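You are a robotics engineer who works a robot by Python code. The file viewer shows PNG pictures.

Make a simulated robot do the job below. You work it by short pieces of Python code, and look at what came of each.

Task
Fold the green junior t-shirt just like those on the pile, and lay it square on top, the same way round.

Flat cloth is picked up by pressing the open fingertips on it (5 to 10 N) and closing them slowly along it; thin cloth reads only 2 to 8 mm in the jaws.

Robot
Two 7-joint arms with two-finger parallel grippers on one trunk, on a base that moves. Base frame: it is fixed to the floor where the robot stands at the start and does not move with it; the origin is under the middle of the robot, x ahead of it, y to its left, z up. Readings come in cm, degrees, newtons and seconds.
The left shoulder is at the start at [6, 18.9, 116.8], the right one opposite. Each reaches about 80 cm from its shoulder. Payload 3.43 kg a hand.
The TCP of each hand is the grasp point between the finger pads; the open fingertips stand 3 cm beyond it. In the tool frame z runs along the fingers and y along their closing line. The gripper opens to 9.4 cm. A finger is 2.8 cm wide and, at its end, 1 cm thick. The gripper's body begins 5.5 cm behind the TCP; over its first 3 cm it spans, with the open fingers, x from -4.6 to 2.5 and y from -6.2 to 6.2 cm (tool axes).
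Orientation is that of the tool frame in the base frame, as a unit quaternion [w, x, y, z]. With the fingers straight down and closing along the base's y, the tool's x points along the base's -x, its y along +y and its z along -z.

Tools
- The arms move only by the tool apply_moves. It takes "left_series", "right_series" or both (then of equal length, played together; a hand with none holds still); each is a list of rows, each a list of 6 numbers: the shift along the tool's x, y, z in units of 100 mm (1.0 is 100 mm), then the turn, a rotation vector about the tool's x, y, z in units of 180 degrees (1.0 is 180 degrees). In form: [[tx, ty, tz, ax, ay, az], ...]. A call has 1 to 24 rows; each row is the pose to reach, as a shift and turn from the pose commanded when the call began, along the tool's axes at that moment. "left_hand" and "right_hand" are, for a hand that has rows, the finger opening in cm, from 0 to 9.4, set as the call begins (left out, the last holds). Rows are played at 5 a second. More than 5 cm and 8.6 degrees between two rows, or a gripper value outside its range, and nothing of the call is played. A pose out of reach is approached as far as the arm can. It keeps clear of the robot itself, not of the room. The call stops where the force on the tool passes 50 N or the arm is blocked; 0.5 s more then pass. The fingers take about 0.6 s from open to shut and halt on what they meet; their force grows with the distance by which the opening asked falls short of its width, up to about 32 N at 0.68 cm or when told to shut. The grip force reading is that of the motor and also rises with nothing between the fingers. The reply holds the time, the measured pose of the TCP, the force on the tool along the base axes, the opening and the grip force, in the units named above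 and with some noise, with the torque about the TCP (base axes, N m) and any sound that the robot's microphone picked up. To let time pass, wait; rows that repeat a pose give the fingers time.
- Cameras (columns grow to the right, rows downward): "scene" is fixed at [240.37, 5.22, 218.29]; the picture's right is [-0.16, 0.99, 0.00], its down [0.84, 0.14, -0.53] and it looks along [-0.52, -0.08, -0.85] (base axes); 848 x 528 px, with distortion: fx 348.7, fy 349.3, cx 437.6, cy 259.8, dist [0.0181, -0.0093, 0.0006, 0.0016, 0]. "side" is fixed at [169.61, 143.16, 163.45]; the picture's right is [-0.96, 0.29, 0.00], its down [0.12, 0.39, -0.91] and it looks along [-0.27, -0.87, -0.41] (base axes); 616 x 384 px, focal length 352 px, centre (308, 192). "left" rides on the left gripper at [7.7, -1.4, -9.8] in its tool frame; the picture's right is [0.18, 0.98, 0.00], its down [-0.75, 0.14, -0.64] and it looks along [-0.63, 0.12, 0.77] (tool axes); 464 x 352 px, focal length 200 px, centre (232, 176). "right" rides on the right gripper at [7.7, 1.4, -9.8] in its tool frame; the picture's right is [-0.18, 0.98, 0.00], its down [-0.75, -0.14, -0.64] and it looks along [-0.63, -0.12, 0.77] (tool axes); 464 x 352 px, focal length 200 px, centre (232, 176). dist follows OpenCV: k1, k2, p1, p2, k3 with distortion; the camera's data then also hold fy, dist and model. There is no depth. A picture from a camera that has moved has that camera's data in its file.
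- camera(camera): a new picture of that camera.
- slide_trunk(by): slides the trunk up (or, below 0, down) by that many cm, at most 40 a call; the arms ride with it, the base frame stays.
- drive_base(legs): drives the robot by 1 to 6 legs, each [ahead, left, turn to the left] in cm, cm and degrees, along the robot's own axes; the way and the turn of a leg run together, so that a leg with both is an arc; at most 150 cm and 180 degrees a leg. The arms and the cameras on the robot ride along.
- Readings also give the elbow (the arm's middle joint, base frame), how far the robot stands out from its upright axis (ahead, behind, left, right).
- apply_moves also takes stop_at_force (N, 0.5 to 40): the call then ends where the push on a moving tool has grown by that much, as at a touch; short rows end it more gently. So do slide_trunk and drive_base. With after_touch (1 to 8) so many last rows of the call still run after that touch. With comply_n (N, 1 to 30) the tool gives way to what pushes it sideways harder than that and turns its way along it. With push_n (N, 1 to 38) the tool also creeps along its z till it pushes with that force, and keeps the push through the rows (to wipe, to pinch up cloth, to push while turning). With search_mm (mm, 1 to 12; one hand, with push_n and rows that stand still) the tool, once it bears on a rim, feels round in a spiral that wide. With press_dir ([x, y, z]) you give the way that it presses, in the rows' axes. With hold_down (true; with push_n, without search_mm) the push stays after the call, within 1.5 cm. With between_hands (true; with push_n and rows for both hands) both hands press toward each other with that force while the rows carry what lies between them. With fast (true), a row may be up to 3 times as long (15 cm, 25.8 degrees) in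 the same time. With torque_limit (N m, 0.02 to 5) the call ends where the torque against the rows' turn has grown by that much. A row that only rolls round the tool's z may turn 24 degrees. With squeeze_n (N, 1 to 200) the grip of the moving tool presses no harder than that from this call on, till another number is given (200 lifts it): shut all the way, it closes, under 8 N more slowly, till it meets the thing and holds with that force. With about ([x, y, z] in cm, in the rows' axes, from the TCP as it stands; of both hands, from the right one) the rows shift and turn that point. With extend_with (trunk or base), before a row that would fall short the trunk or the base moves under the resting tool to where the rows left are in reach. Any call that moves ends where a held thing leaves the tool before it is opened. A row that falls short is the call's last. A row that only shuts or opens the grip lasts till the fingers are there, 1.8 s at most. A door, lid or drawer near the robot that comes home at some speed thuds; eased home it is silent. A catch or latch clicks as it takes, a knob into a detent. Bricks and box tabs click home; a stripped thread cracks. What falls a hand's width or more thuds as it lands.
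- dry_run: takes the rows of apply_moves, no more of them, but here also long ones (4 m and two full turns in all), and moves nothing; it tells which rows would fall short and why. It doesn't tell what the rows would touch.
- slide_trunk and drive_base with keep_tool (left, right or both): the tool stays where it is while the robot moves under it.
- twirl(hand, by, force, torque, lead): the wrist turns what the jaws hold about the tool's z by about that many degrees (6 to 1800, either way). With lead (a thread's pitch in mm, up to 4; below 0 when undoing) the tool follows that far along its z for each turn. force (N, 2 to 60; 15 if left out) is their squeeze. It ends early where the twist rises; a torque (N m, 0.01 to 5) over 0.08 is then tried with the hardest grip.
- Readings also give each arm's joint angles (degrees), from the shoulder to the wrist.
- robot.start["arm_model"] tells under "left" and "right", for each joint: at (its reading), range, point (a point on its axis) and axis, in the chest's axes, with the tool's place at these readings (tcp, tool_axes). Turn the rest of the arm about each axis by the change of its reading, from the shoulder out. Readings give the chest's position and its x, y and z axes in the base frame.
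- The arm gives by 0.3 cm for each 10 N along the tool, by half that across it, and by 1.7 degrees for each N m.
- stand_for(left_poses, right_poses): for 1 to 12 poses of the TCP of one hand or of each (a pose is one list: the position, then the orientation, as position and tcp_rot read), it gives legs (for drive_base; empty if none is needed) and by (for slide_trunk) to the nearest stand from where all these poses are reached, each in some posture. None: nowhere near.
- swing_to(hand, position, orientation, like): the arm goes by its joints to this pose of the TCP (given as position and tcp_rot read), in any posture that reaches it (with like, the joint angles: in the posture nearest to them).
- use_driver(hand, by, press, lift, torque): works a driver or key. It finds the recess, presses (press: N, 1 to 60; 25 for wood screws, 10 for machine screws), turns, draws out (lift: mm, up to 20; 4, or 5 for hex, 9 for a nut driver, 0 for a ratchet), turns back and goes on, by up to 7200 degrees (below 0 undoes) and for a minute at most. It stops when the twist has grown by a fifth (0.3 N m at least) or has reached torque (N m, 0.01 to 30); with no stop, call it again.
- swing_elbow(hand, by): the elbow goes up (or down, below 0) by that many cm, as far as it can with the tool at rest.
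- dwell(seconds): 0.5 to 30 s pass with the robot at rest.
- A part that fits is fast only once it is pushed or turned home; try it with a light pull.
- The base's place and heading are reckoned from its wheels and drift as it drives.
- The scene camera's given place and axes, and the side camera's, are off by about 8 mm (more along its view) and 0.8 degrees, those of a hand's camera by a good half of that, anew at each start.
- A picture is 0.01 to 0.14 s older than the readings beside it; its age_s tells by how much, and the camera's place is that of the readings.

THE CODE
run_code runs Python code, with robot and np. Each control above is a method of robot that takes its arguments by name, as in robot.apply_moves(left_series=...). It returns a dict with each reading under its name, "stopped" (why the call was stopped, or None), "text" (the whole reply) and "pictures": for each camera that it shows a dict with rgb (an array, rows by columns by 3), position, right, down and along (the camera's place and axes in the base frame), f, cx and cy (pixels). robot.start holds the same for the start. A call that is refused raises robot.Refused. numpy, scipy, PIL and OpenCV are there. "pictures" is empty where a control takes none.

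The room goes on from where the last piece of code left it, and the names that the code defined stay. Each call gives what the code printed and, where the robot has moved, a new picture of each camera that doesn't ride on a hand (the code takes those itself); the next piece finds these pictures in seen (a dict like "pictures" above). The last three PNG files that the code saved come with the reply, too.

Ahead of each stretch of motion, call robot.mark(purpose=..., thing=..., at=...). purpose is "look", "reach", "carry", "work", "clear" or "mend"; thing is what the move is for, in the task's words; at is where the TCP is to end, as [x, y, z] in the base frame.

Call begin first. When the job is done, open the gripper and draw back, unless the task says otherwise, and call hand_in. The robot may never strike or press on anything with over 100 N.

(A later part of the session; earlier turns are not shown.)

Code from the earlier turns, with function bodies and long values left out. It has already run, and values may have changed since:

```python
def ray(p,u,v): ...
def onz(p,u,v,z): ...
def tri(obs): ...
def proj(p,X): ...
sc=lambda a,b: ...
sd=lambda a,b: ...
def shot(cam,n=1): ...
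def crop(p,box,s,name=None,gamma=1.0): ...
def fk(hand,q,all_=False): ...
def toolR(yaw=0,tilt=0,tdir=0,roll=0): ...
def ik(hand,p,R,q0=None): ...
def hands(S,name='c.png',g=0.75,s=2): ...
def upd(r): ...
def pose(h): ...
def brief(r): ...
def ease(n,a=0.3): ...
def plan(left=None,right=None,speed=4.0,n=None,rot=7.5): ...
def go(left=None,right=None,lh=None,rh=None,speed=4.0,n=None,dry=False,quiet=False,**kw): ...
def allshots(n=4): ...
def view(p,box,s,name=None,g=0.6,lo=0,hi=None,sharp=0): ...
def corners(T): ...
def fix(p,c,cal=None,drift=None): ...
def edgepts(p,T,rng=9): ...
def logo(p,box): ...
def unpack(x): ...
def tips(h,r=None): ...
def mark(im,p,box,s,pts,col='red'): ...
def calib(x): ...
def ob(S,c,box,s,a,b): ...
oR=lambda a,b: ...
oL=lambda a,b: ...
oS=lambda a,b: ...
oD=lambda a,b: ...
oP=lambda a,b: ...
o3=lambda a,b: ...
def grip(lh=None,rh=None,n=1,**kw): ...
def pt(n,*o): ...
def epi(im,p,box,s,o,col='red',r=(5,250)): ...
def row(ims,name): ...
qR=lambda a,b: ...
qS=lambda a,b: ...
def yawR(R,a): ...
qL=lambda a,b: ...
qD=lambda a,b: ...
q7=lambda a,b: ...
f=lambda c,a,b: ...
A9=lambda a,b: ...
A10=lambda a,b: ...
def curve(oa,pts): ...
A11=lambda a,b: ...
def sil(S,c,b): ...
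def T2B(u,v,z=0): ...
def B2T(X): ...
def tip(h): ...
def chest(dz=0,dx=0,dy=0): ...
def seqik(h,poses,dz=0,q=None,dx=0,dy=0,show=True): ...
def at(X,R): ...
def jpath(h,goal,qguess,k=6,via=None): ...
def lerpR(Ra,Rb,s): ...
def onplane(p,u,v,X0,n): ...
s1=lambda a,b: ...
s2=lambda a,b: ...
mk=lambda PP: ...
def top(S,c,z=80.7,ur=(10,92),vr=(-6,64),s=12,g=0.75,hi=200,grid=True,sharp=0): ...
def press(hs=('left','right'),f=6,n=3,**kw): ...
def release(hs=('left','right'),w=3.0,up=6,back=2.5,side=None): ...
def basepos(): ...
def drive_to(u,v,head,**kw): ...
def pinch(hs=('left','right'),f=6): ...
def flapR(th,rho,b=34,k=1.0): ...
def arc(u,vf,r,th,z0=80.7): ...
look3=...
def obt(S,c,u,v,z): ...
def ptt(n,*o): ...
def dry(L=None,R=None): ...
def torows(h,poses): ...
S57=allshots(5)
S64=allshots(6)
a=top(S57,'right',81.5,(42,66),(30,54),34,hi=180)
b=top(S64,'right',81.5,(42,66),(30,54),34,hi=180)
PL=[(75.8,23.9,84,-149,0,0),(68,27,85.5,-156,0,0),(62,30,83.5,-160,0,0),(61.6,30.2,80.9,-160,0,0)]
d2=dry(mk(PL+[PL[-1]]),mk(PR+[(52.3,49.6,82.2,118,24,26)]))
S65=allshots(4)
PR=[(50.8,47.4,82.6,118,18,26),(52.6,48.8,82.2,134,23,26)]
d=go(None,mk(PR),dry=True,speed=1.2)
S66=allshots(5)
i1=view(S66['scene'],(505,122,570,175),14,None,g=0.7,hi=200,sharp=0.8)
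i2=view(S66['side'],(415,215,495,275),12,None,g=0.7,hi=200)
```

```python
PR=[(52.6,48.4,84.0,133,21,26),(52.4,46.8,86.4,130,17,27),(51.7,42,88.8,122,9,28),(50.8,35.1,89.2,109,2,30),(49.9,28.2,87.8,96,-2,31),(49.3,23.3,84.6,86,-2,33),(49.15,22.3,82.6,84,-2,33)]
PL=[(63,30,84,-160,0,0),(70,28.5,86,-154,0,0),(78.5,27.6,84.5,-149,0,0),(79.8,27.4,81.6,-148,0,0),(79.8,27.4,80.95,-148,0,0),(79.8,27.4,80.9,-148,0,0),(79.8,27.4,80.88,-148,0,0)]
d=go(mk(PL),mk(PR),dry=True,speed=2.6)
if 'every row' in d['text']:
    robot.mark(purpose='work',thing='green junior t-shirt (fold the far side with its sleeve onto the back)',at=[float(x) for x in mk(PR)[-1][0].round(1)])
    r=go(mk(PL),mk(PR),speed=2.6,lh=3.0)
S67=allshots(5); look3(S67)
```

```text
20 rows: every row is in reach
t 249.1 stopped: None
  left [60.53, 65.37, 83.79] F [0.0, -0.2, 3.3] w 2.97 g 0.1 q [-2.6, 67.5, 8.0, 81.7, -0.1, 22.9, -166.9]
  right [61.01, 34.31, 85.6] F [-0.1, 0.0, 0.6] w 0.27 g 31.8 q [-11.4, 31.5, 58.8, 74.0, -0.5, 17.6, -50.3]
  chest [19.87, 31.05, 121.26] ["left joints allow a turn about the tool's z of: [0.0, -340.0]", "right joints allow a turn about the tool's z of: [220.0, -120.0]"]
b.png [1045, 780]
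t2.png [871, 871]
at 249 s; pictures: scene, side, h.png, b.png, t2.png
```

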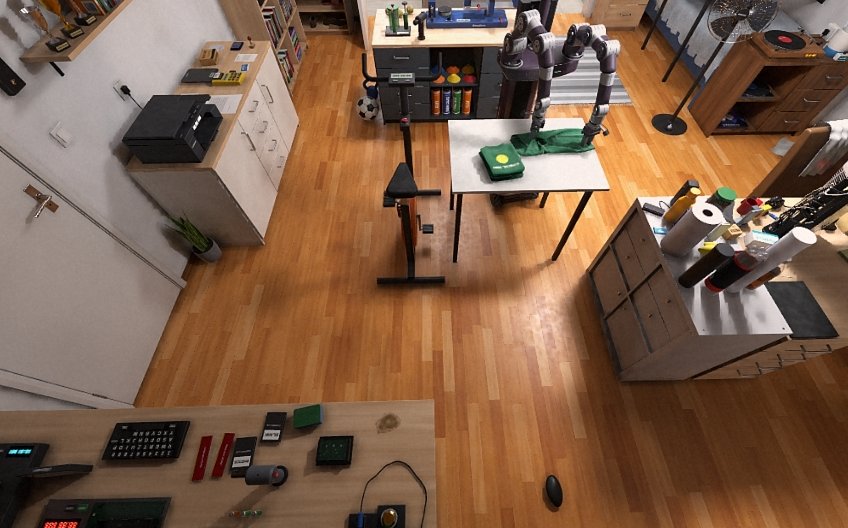

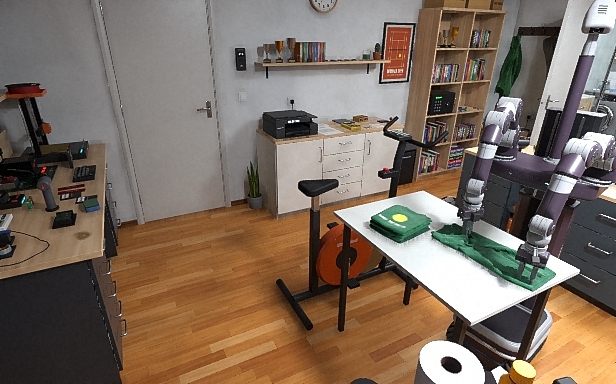

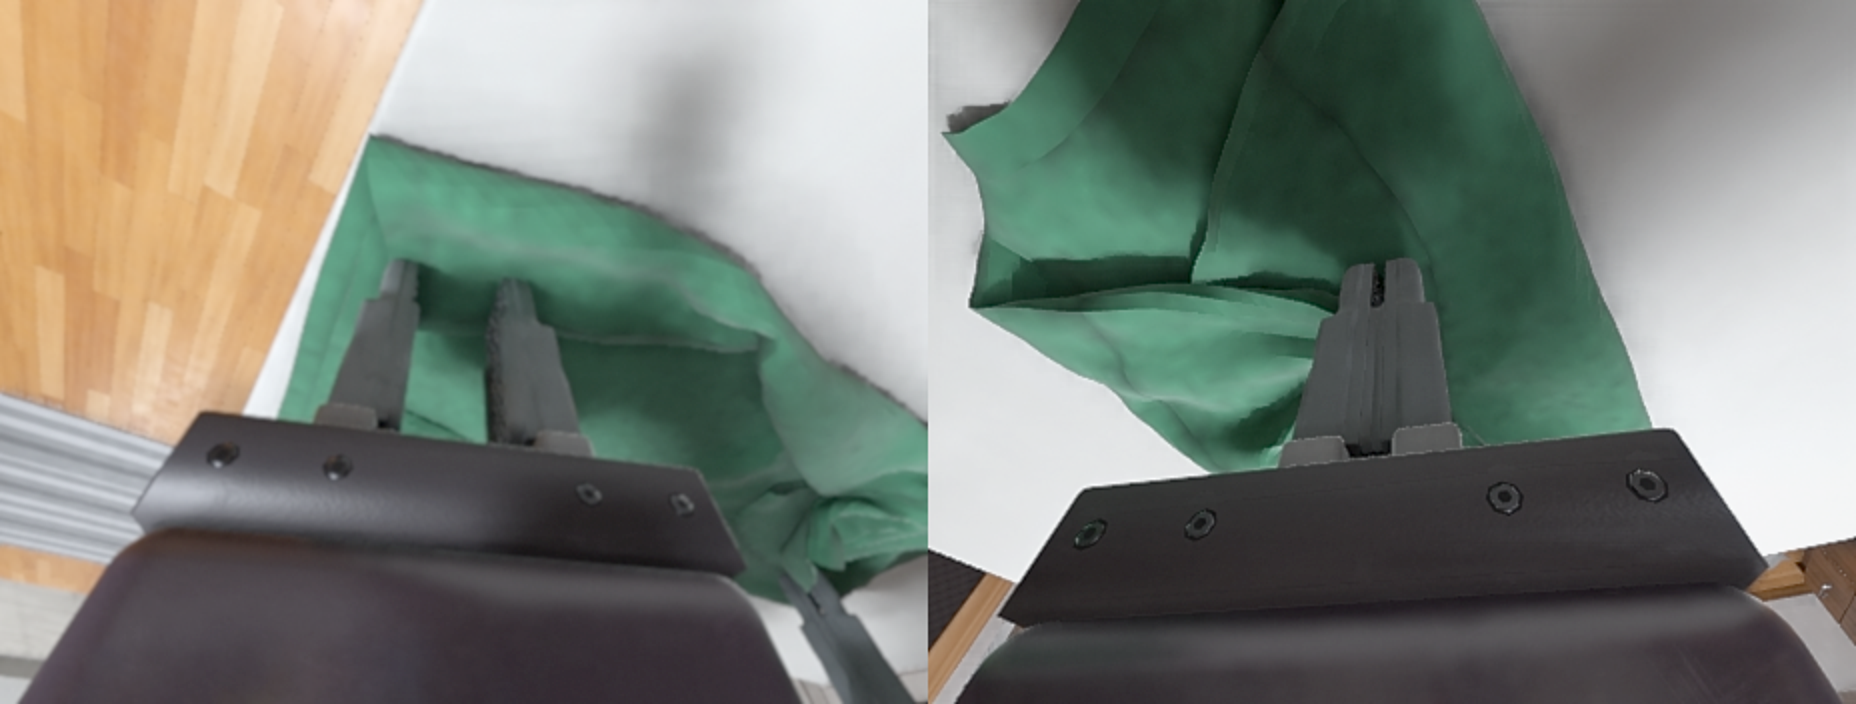

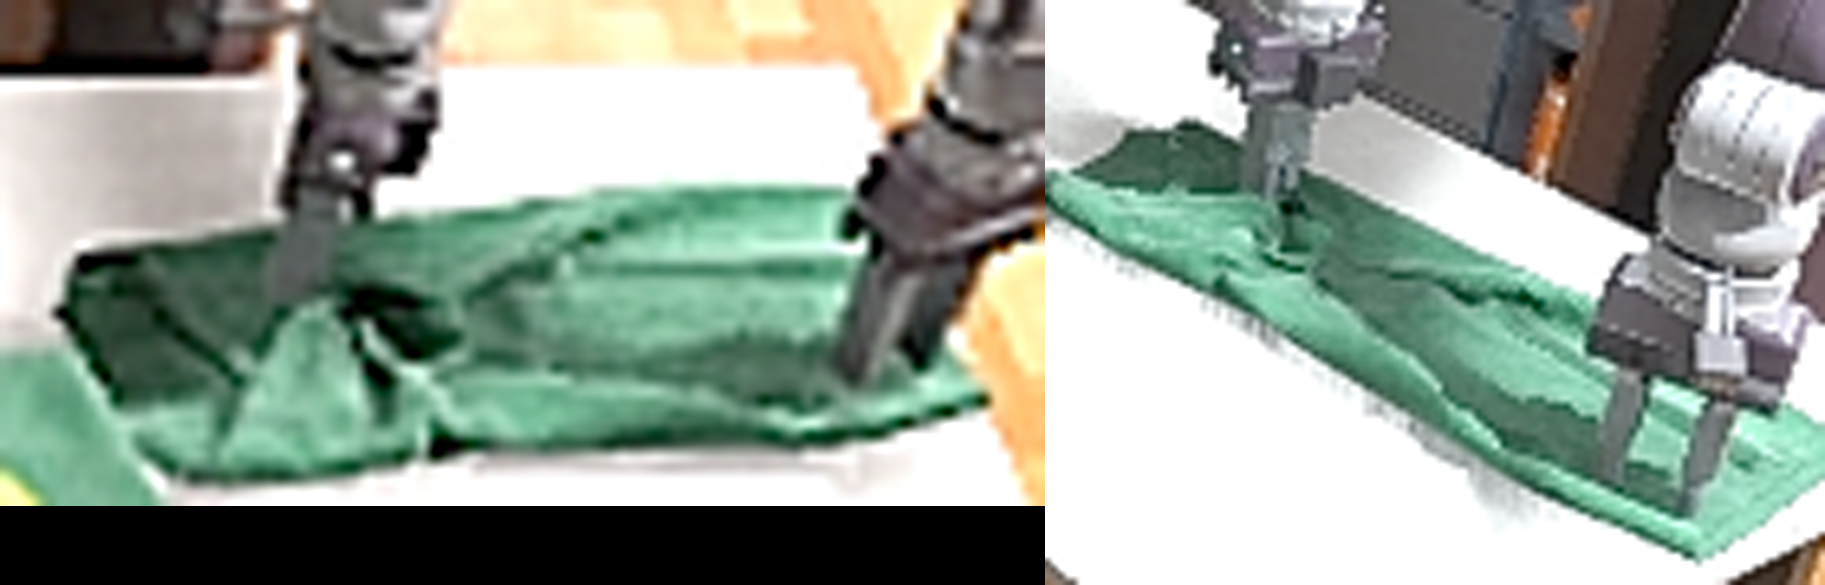

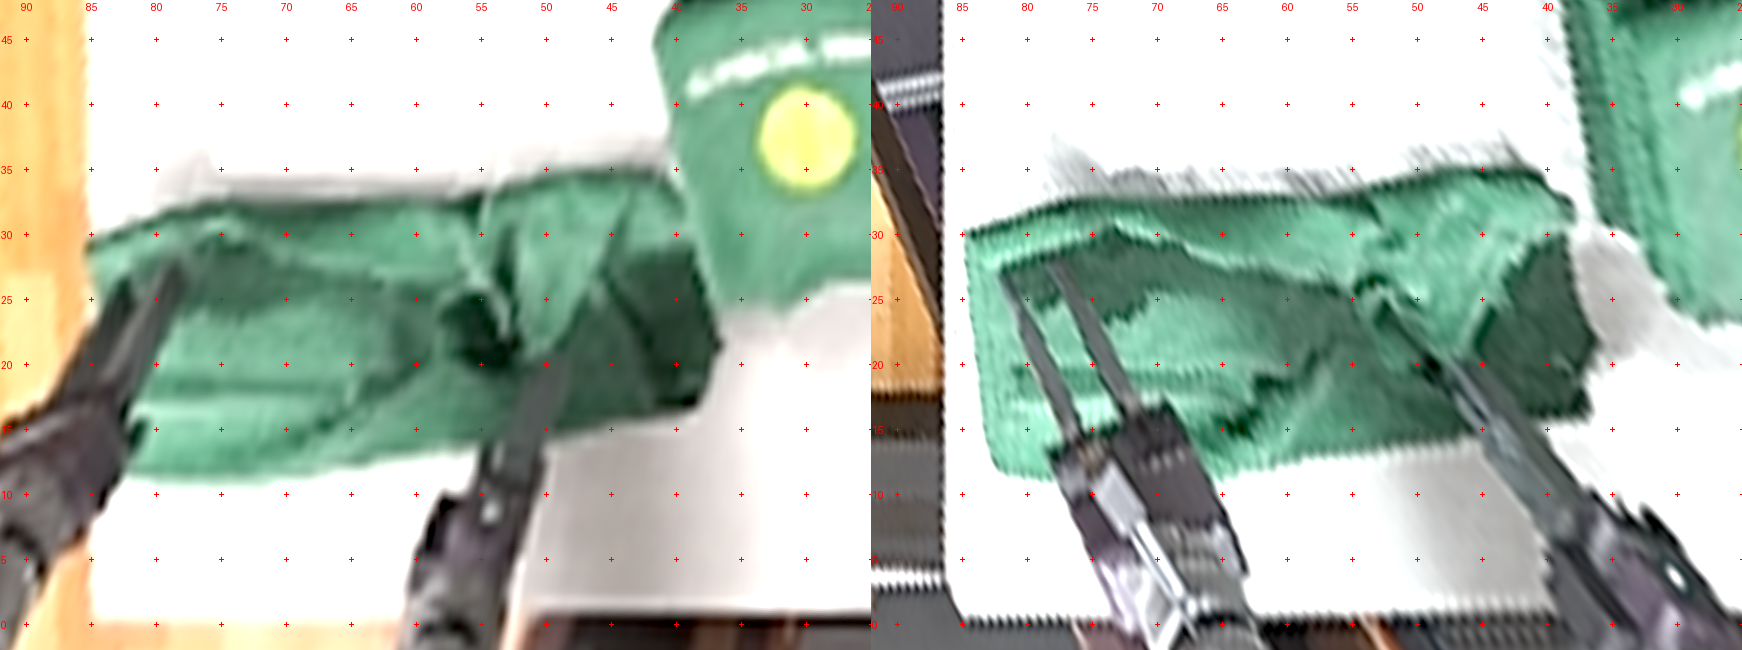

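```python
a=top(S67,'left',81.2,(45,90),(8,38),22,hi=190); b=top(S67,'right',81.5,(34,70),(8,38),22,hi=170)
row([a,b],'t.png')
view(S67['left'],(300,150,464,330),8,'a.png',g=0.7,hi=190,sharp=0.6)
i1=view(S67['scene'],(505,122,570,165),14,None,g=0.7,hi=200,sharp=0.8); i2=view(S67['side'],(425,215,505,270),11,None,g=0.7,hi=200)
row([i1,i2],'b.png')
```

```text
t.png [990, 792]
b.png [910, 880]
at 249 s; pictures: t.png, a.png, b.png
```

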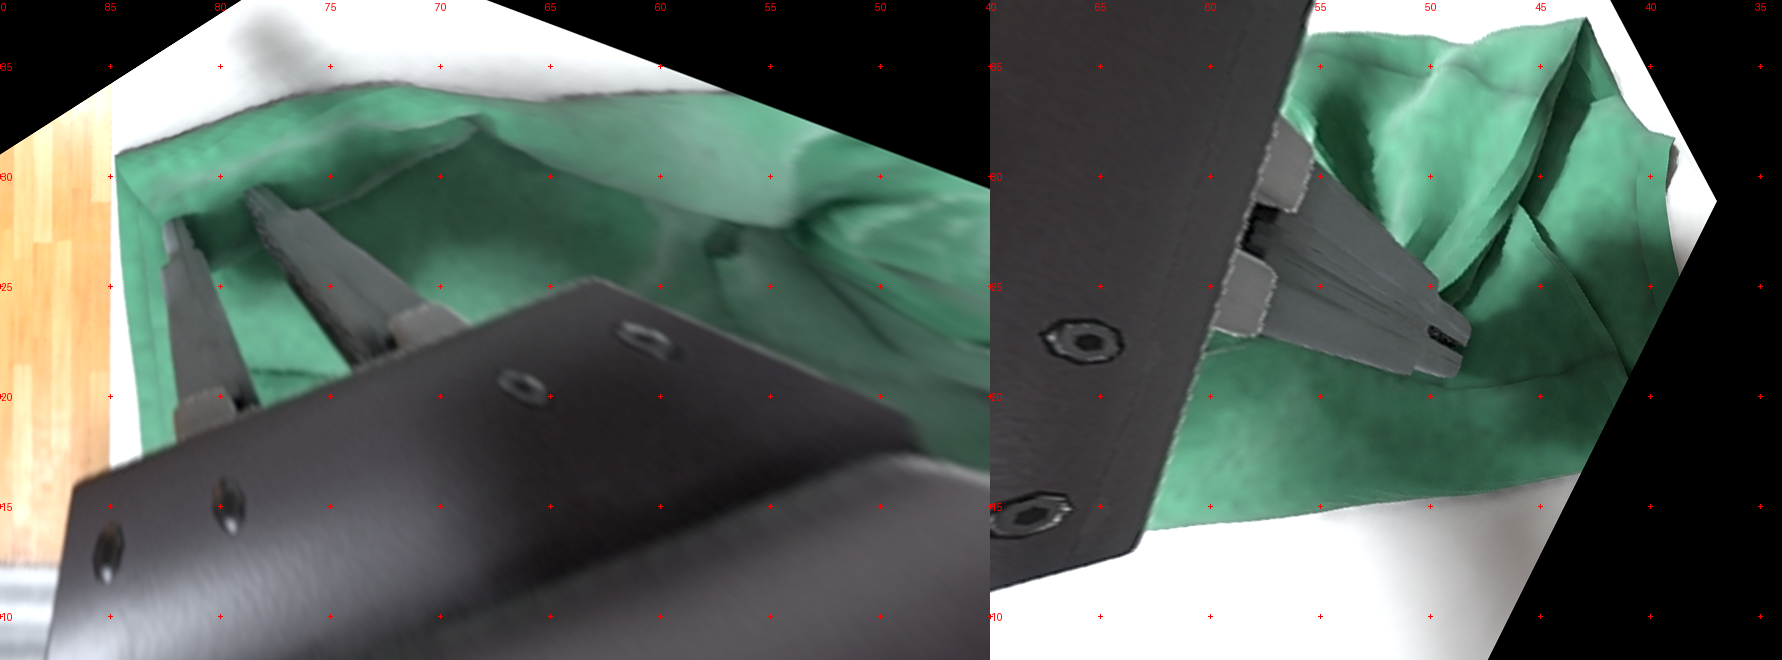

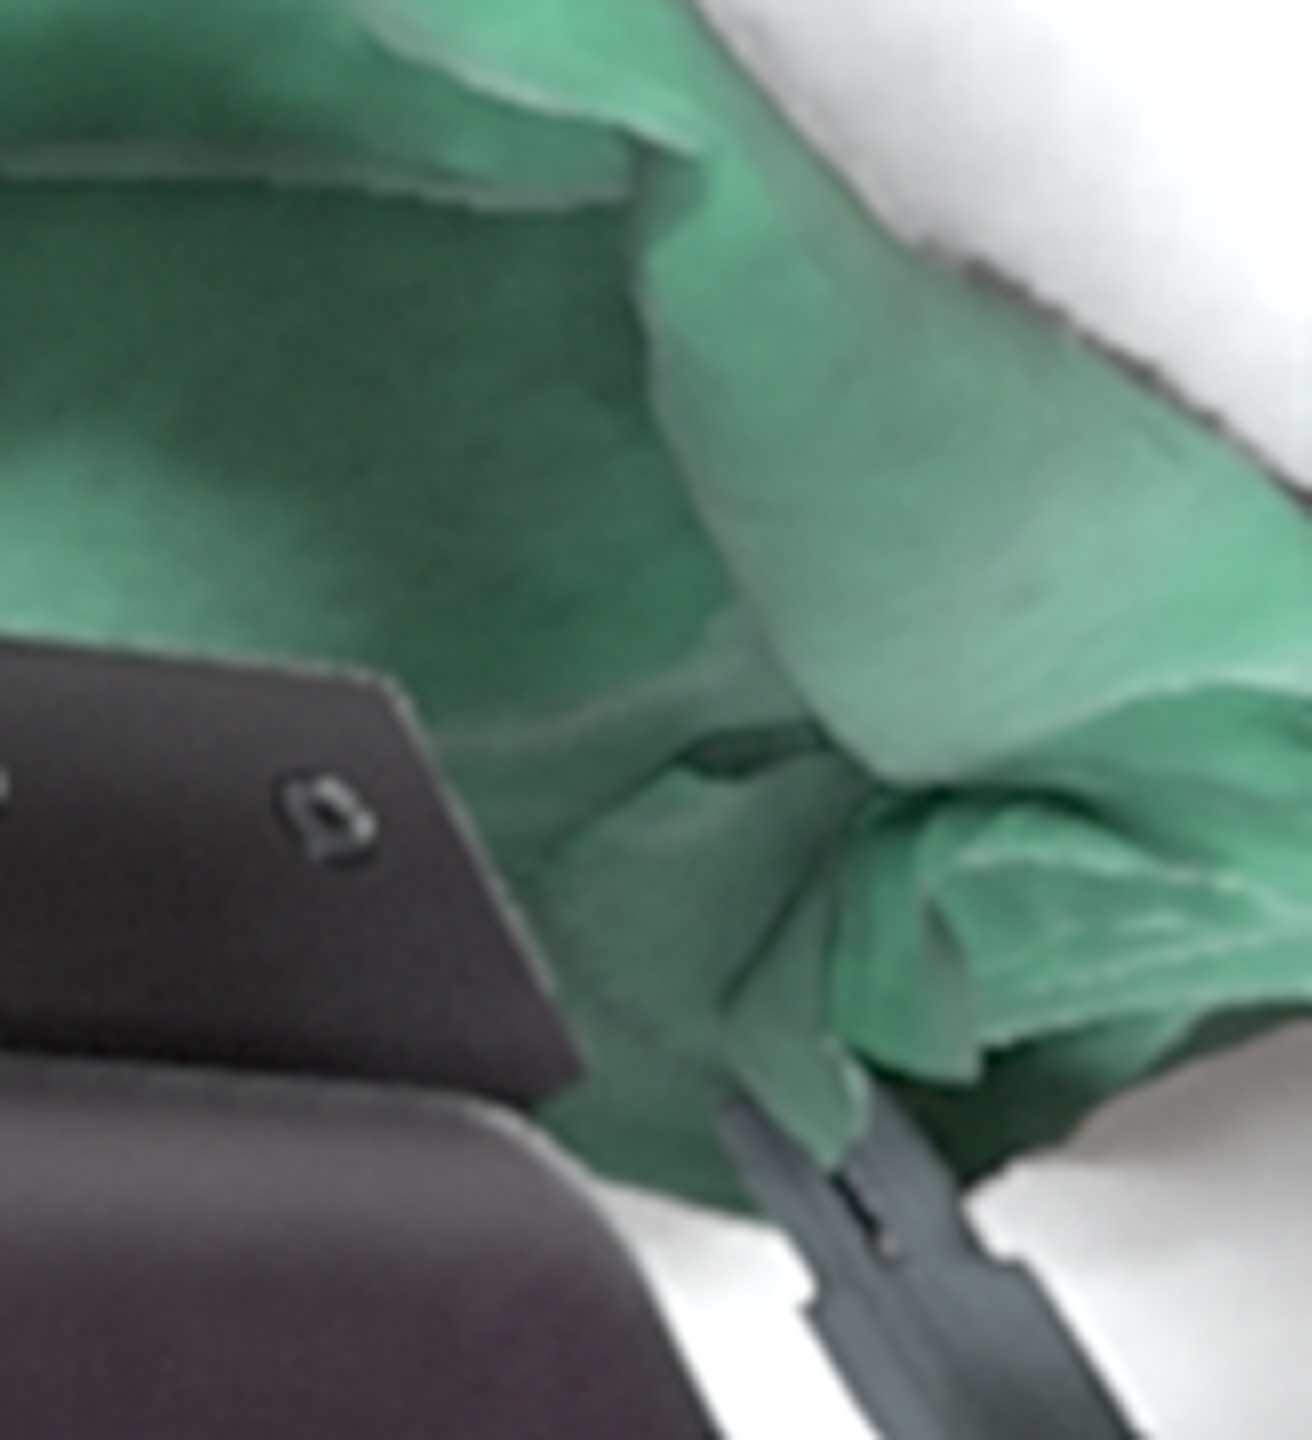

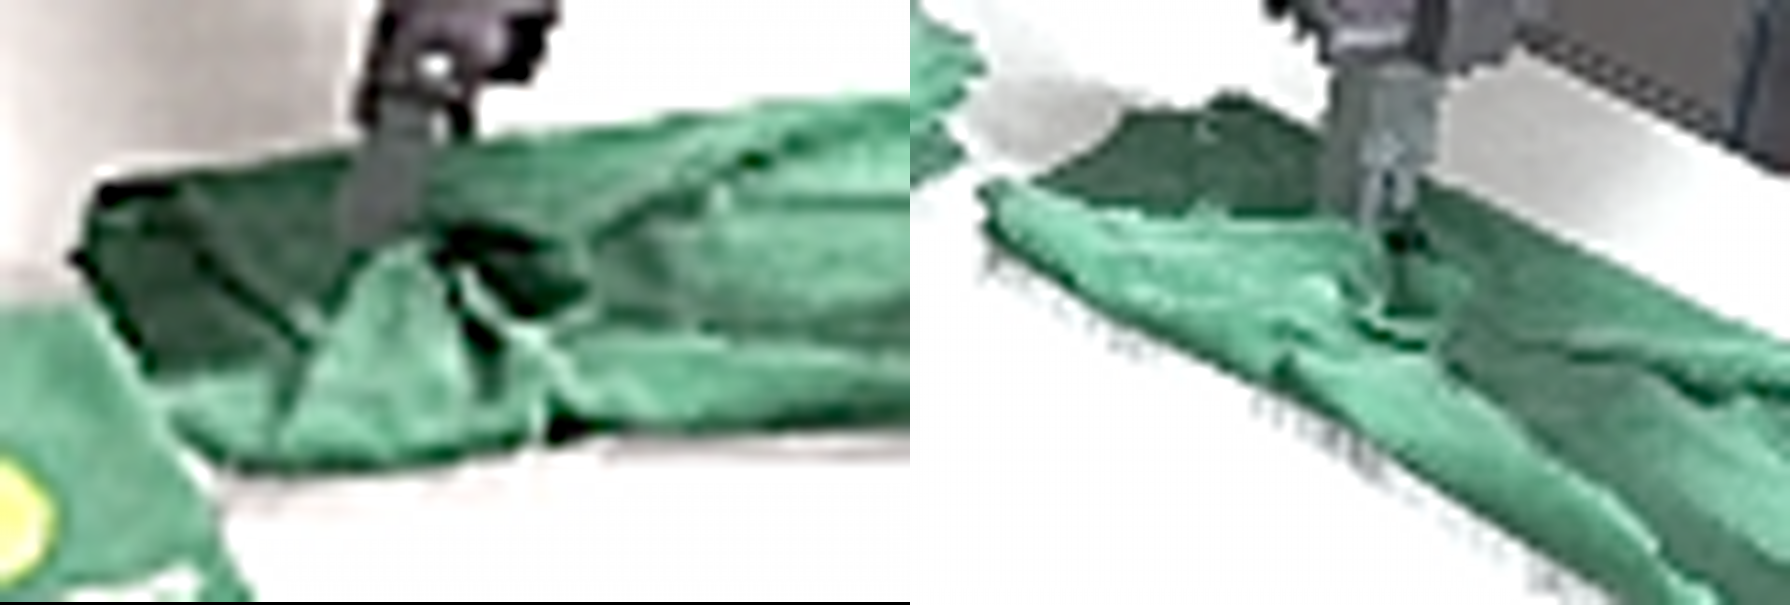

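```python
robot.mark(purpose='work',thing='green junior t-shirt (draw the far flap straight)',at=[float(x) for x in T2B(47.2,19.7,85.4).round(1)])
r=go(None,mk([(48.1,20.9,83.2,88,-2,33),(47.2,19.7,82.4,92,-2,33)]),speed=1.0)
S68=allshots(5); look3(S68)
```

```text
t 250.8 stopped: None
  left [60.53, 65.36, 83.78] F [0.0, 0.0, 3.3] w 2.97 g 0.0 q [-2.6, 67.5, 8.0, 81.7, -0.1, 22.9, -166.9]
  right [58.93, 31.94, 85.35] F [-0.1, 0.3, 0.5] w 0.27 g 31.9 q [-10.0, 28.0, 62.1, 78.8, -1.2, 13.2, -58.9]
  chest [19.86, 31.03, 121.26] ["right joints allow a turn about the tool's z of: [230.0, -110.0]"]
b.png [1045, 780]
t2.png [871, 871]
at 251 s; pictures: scene, side, h.png, b.png, t2.png
```

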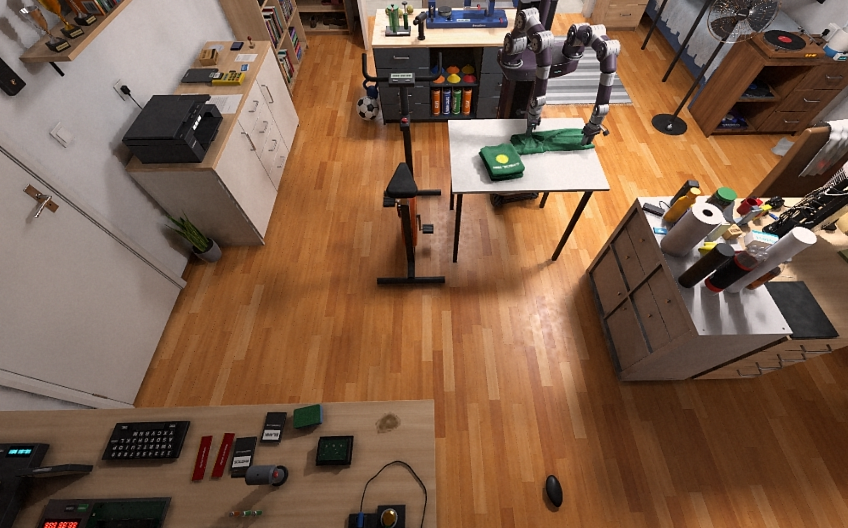

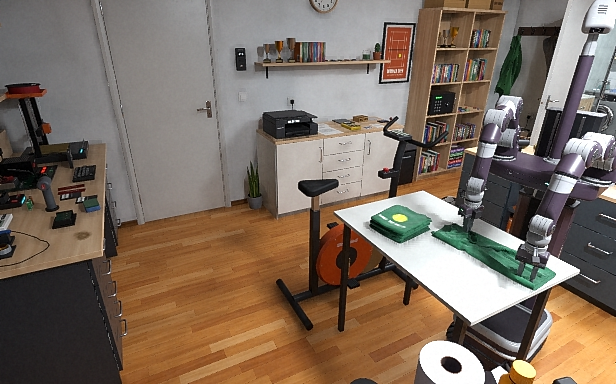

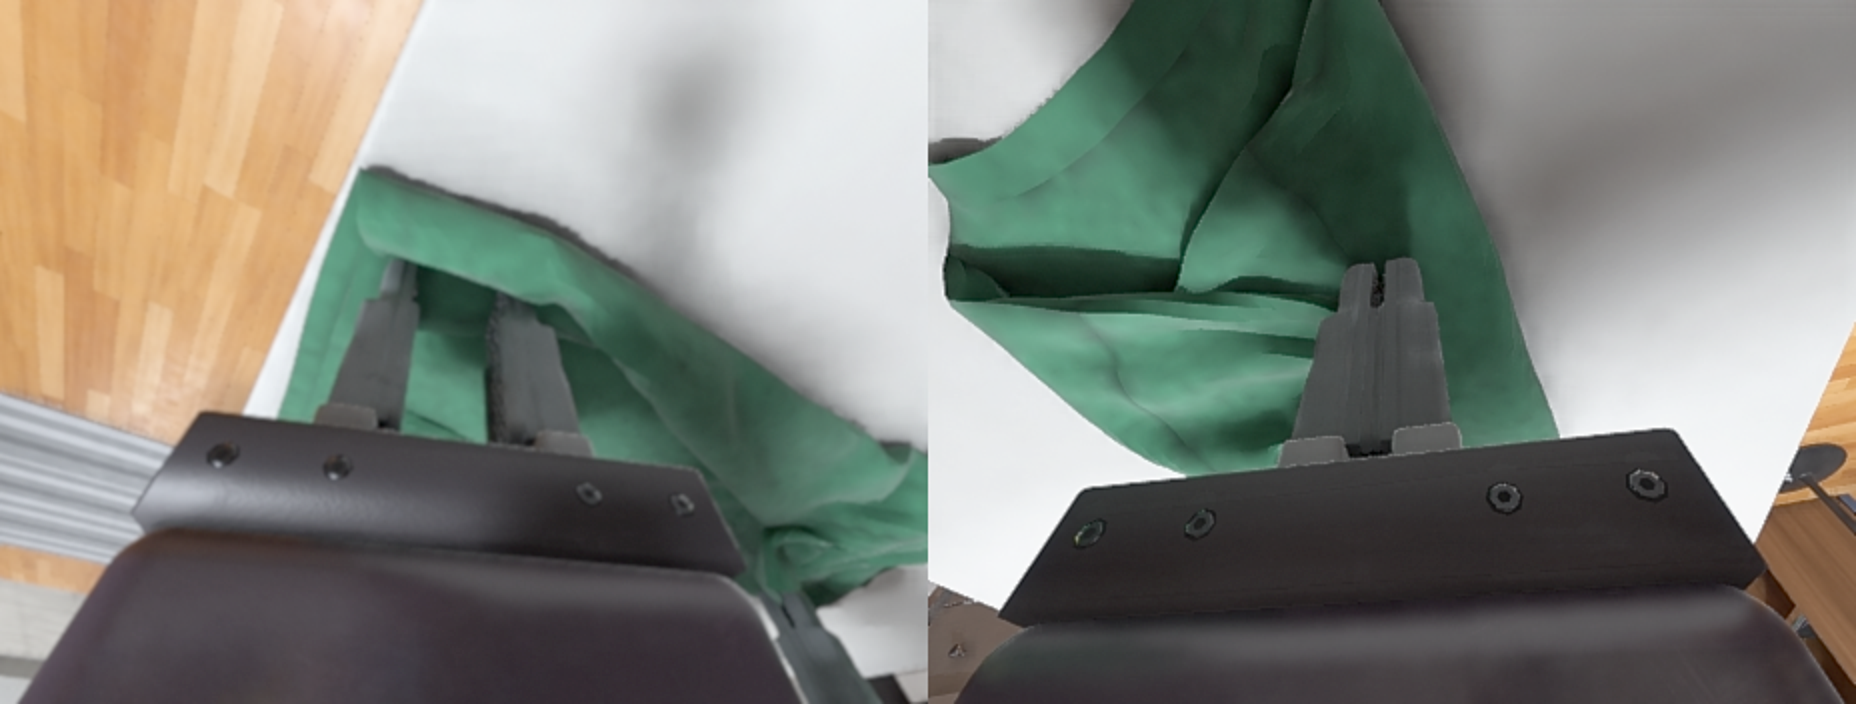

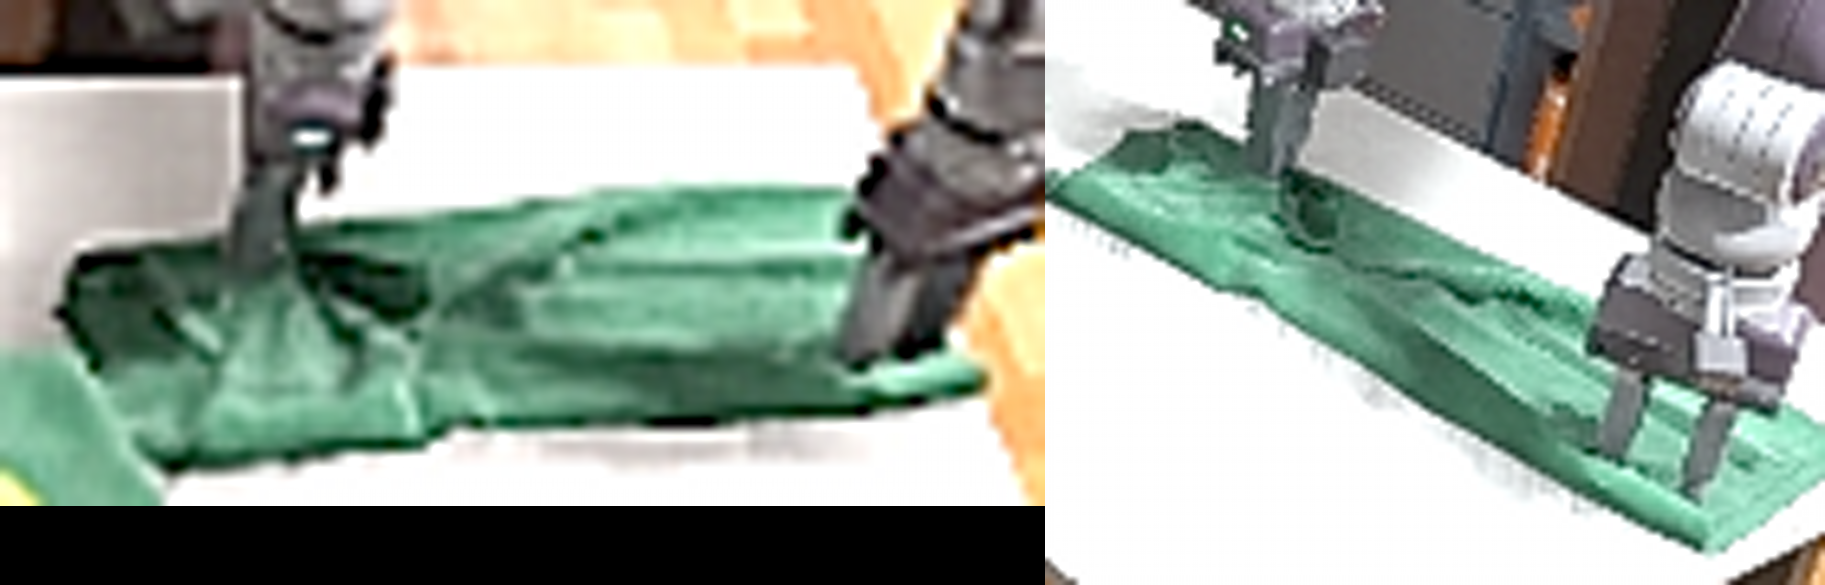

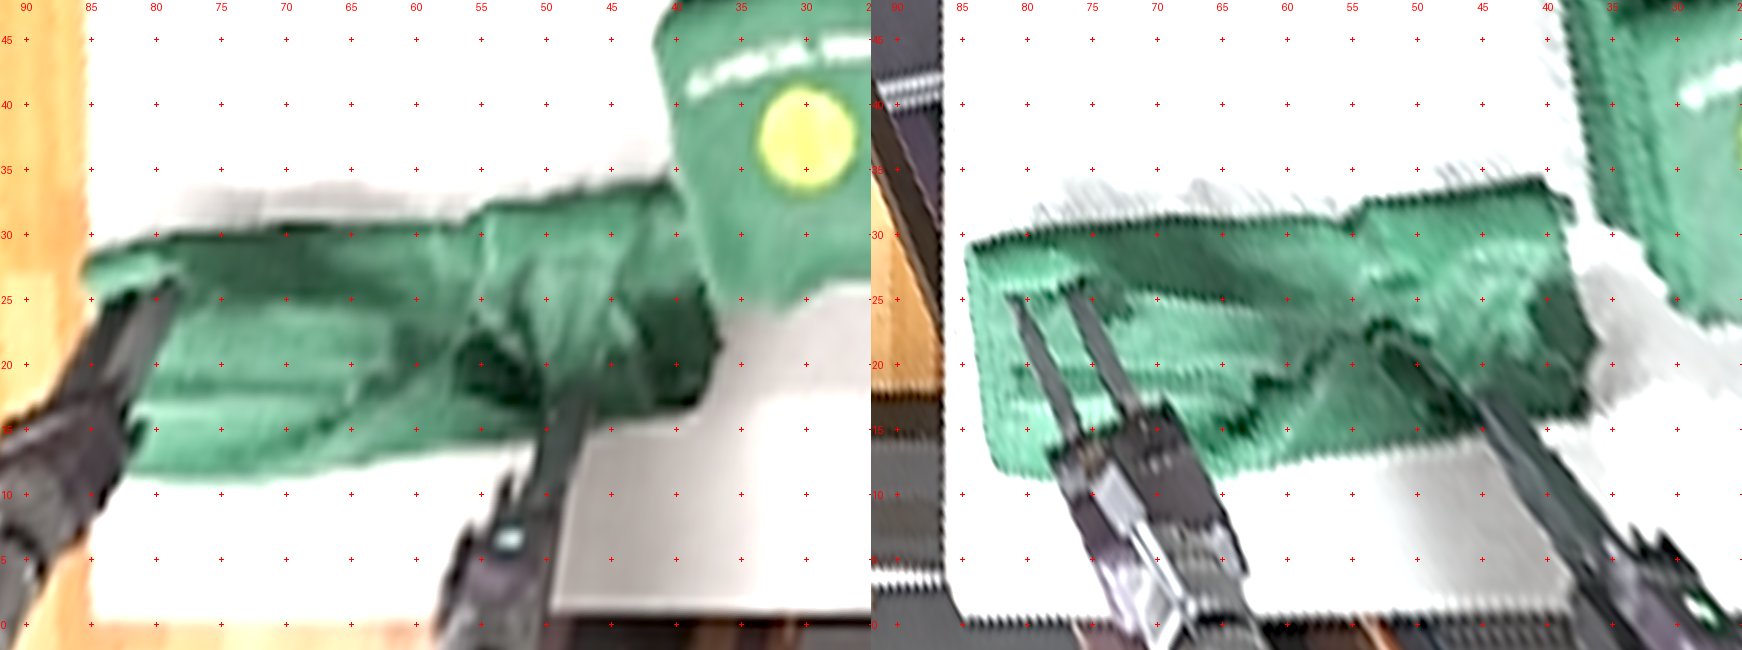

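```python
robot.mark(purpose='clear',thing='green junior t-shirt (let go of the folded far side)',at=[float(x) for x in T2B(54,16,92).round(1)])
r=go(None,mk([(47.6,20.3,81.7,90,-2,33)]),n=2,quiet=True)
PR=[(47.5,20.0,81.8,90,-2,33),(47.4,18.9,82.6,89,-2,33),(49,17.8,86.5,82,0,33),(53,17,89.5,70,0,33)]
PL=[(79.8,27.1,81.4,-148,0,0),(79.8,25.6,82.2,-148,0,0),(80,25,85,-147,0,0),(80.5,25.5,88,-146,0,0)]
d=go(mk(PL),mk(PR),dry=True,speed=2.2)
if 'every row' in d['text']:
    r=go(mk(PL),mk(PR),speed=2.2,rh=2.6)
S69=allshots(6); look3(S69)
```

```text
7 rows: every row is in reach
t 254.1 stopped: None
  left [58.66, 65.6, 90.88] F [-0.2, -0.1, 0.4] w 2.97 g 0.0 q [-1.5, 53.9, 9.1, 92.7, 0.1, 23.9, -166.3]
  right [55.09, 37.14, 92.5] F [-0.2, 0.0, 0.4] w 2.55 g 0.0 q [-21.6, 14.0, 59.3, 89.6, -0.1, 17.2, -26.9]
  chest [19.85, 31.06, 121.26] ["left joints allow a turn about the tool's z of: [0.0, -340.0]", "right joints allow a turn about the tool's z of: [200.0, -140.0]"]
b.png [1045, 780]
t2.png [871, 871]
at 254 s; pictures: scene, side, h.png, b.png, t2.png
```

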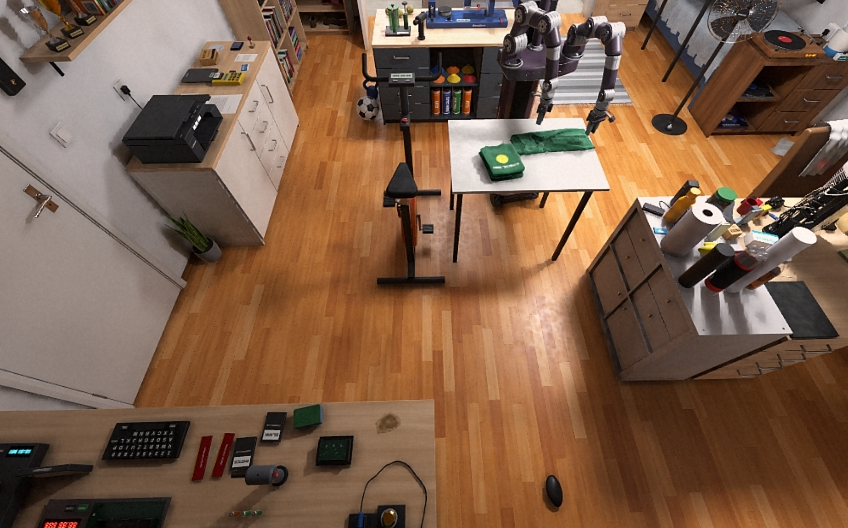

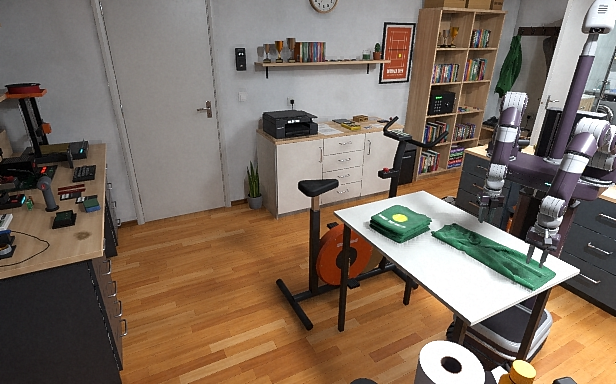

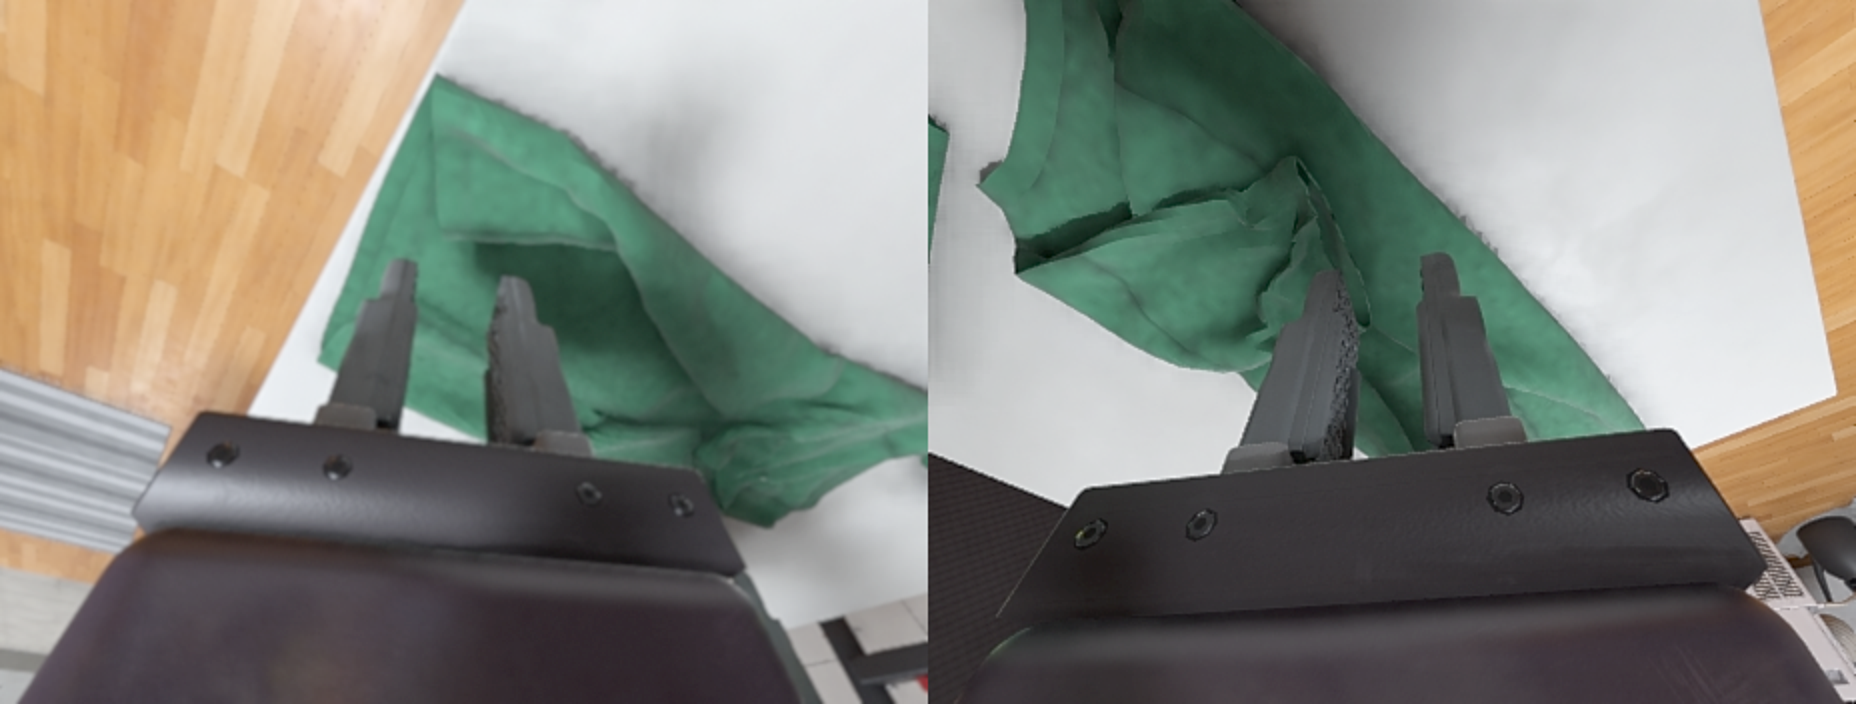

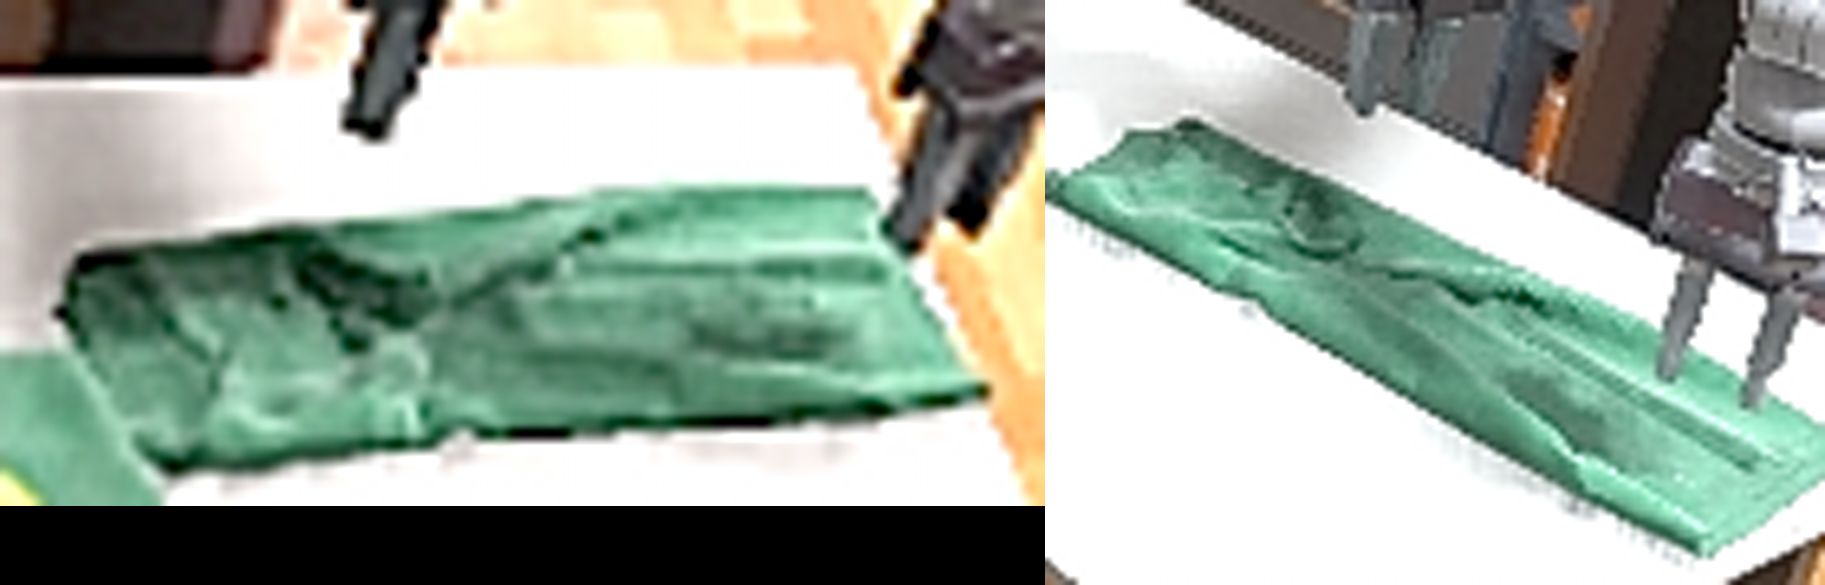

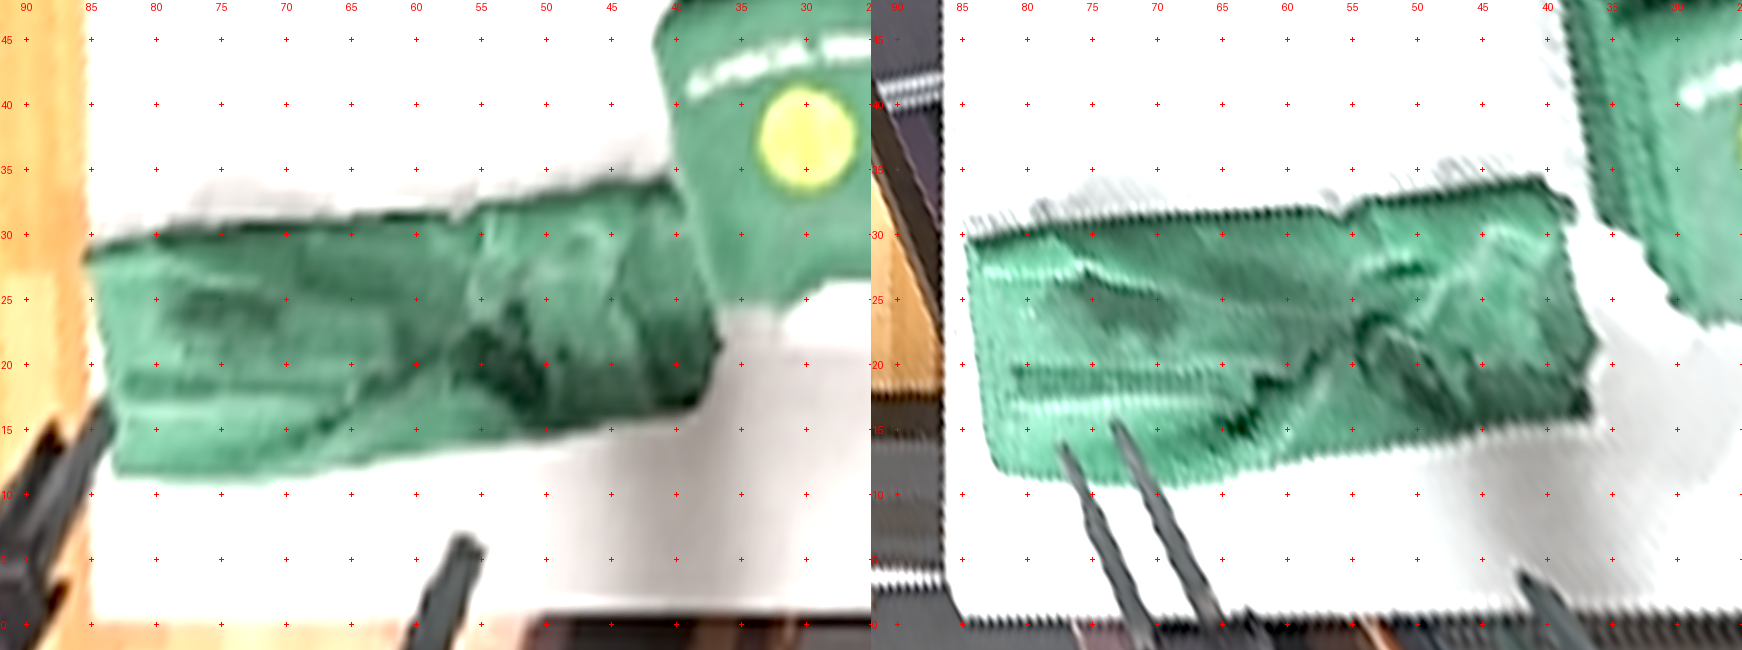

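```python
view(S69['right'],(0,0,280,210),6.4,'a.png',g=0.55,hi=160,sharp=0.5)
a=top(S69,'left',81.8,(40,88),(8,38),20,hi=190); b=top(S69,'right',81.8,(34,72),(8,38),20,hi=170)
row([a,b],'t.png')
```

```text
t.png [960, 760]
at 254 s; pictures: a.png, t.png
```

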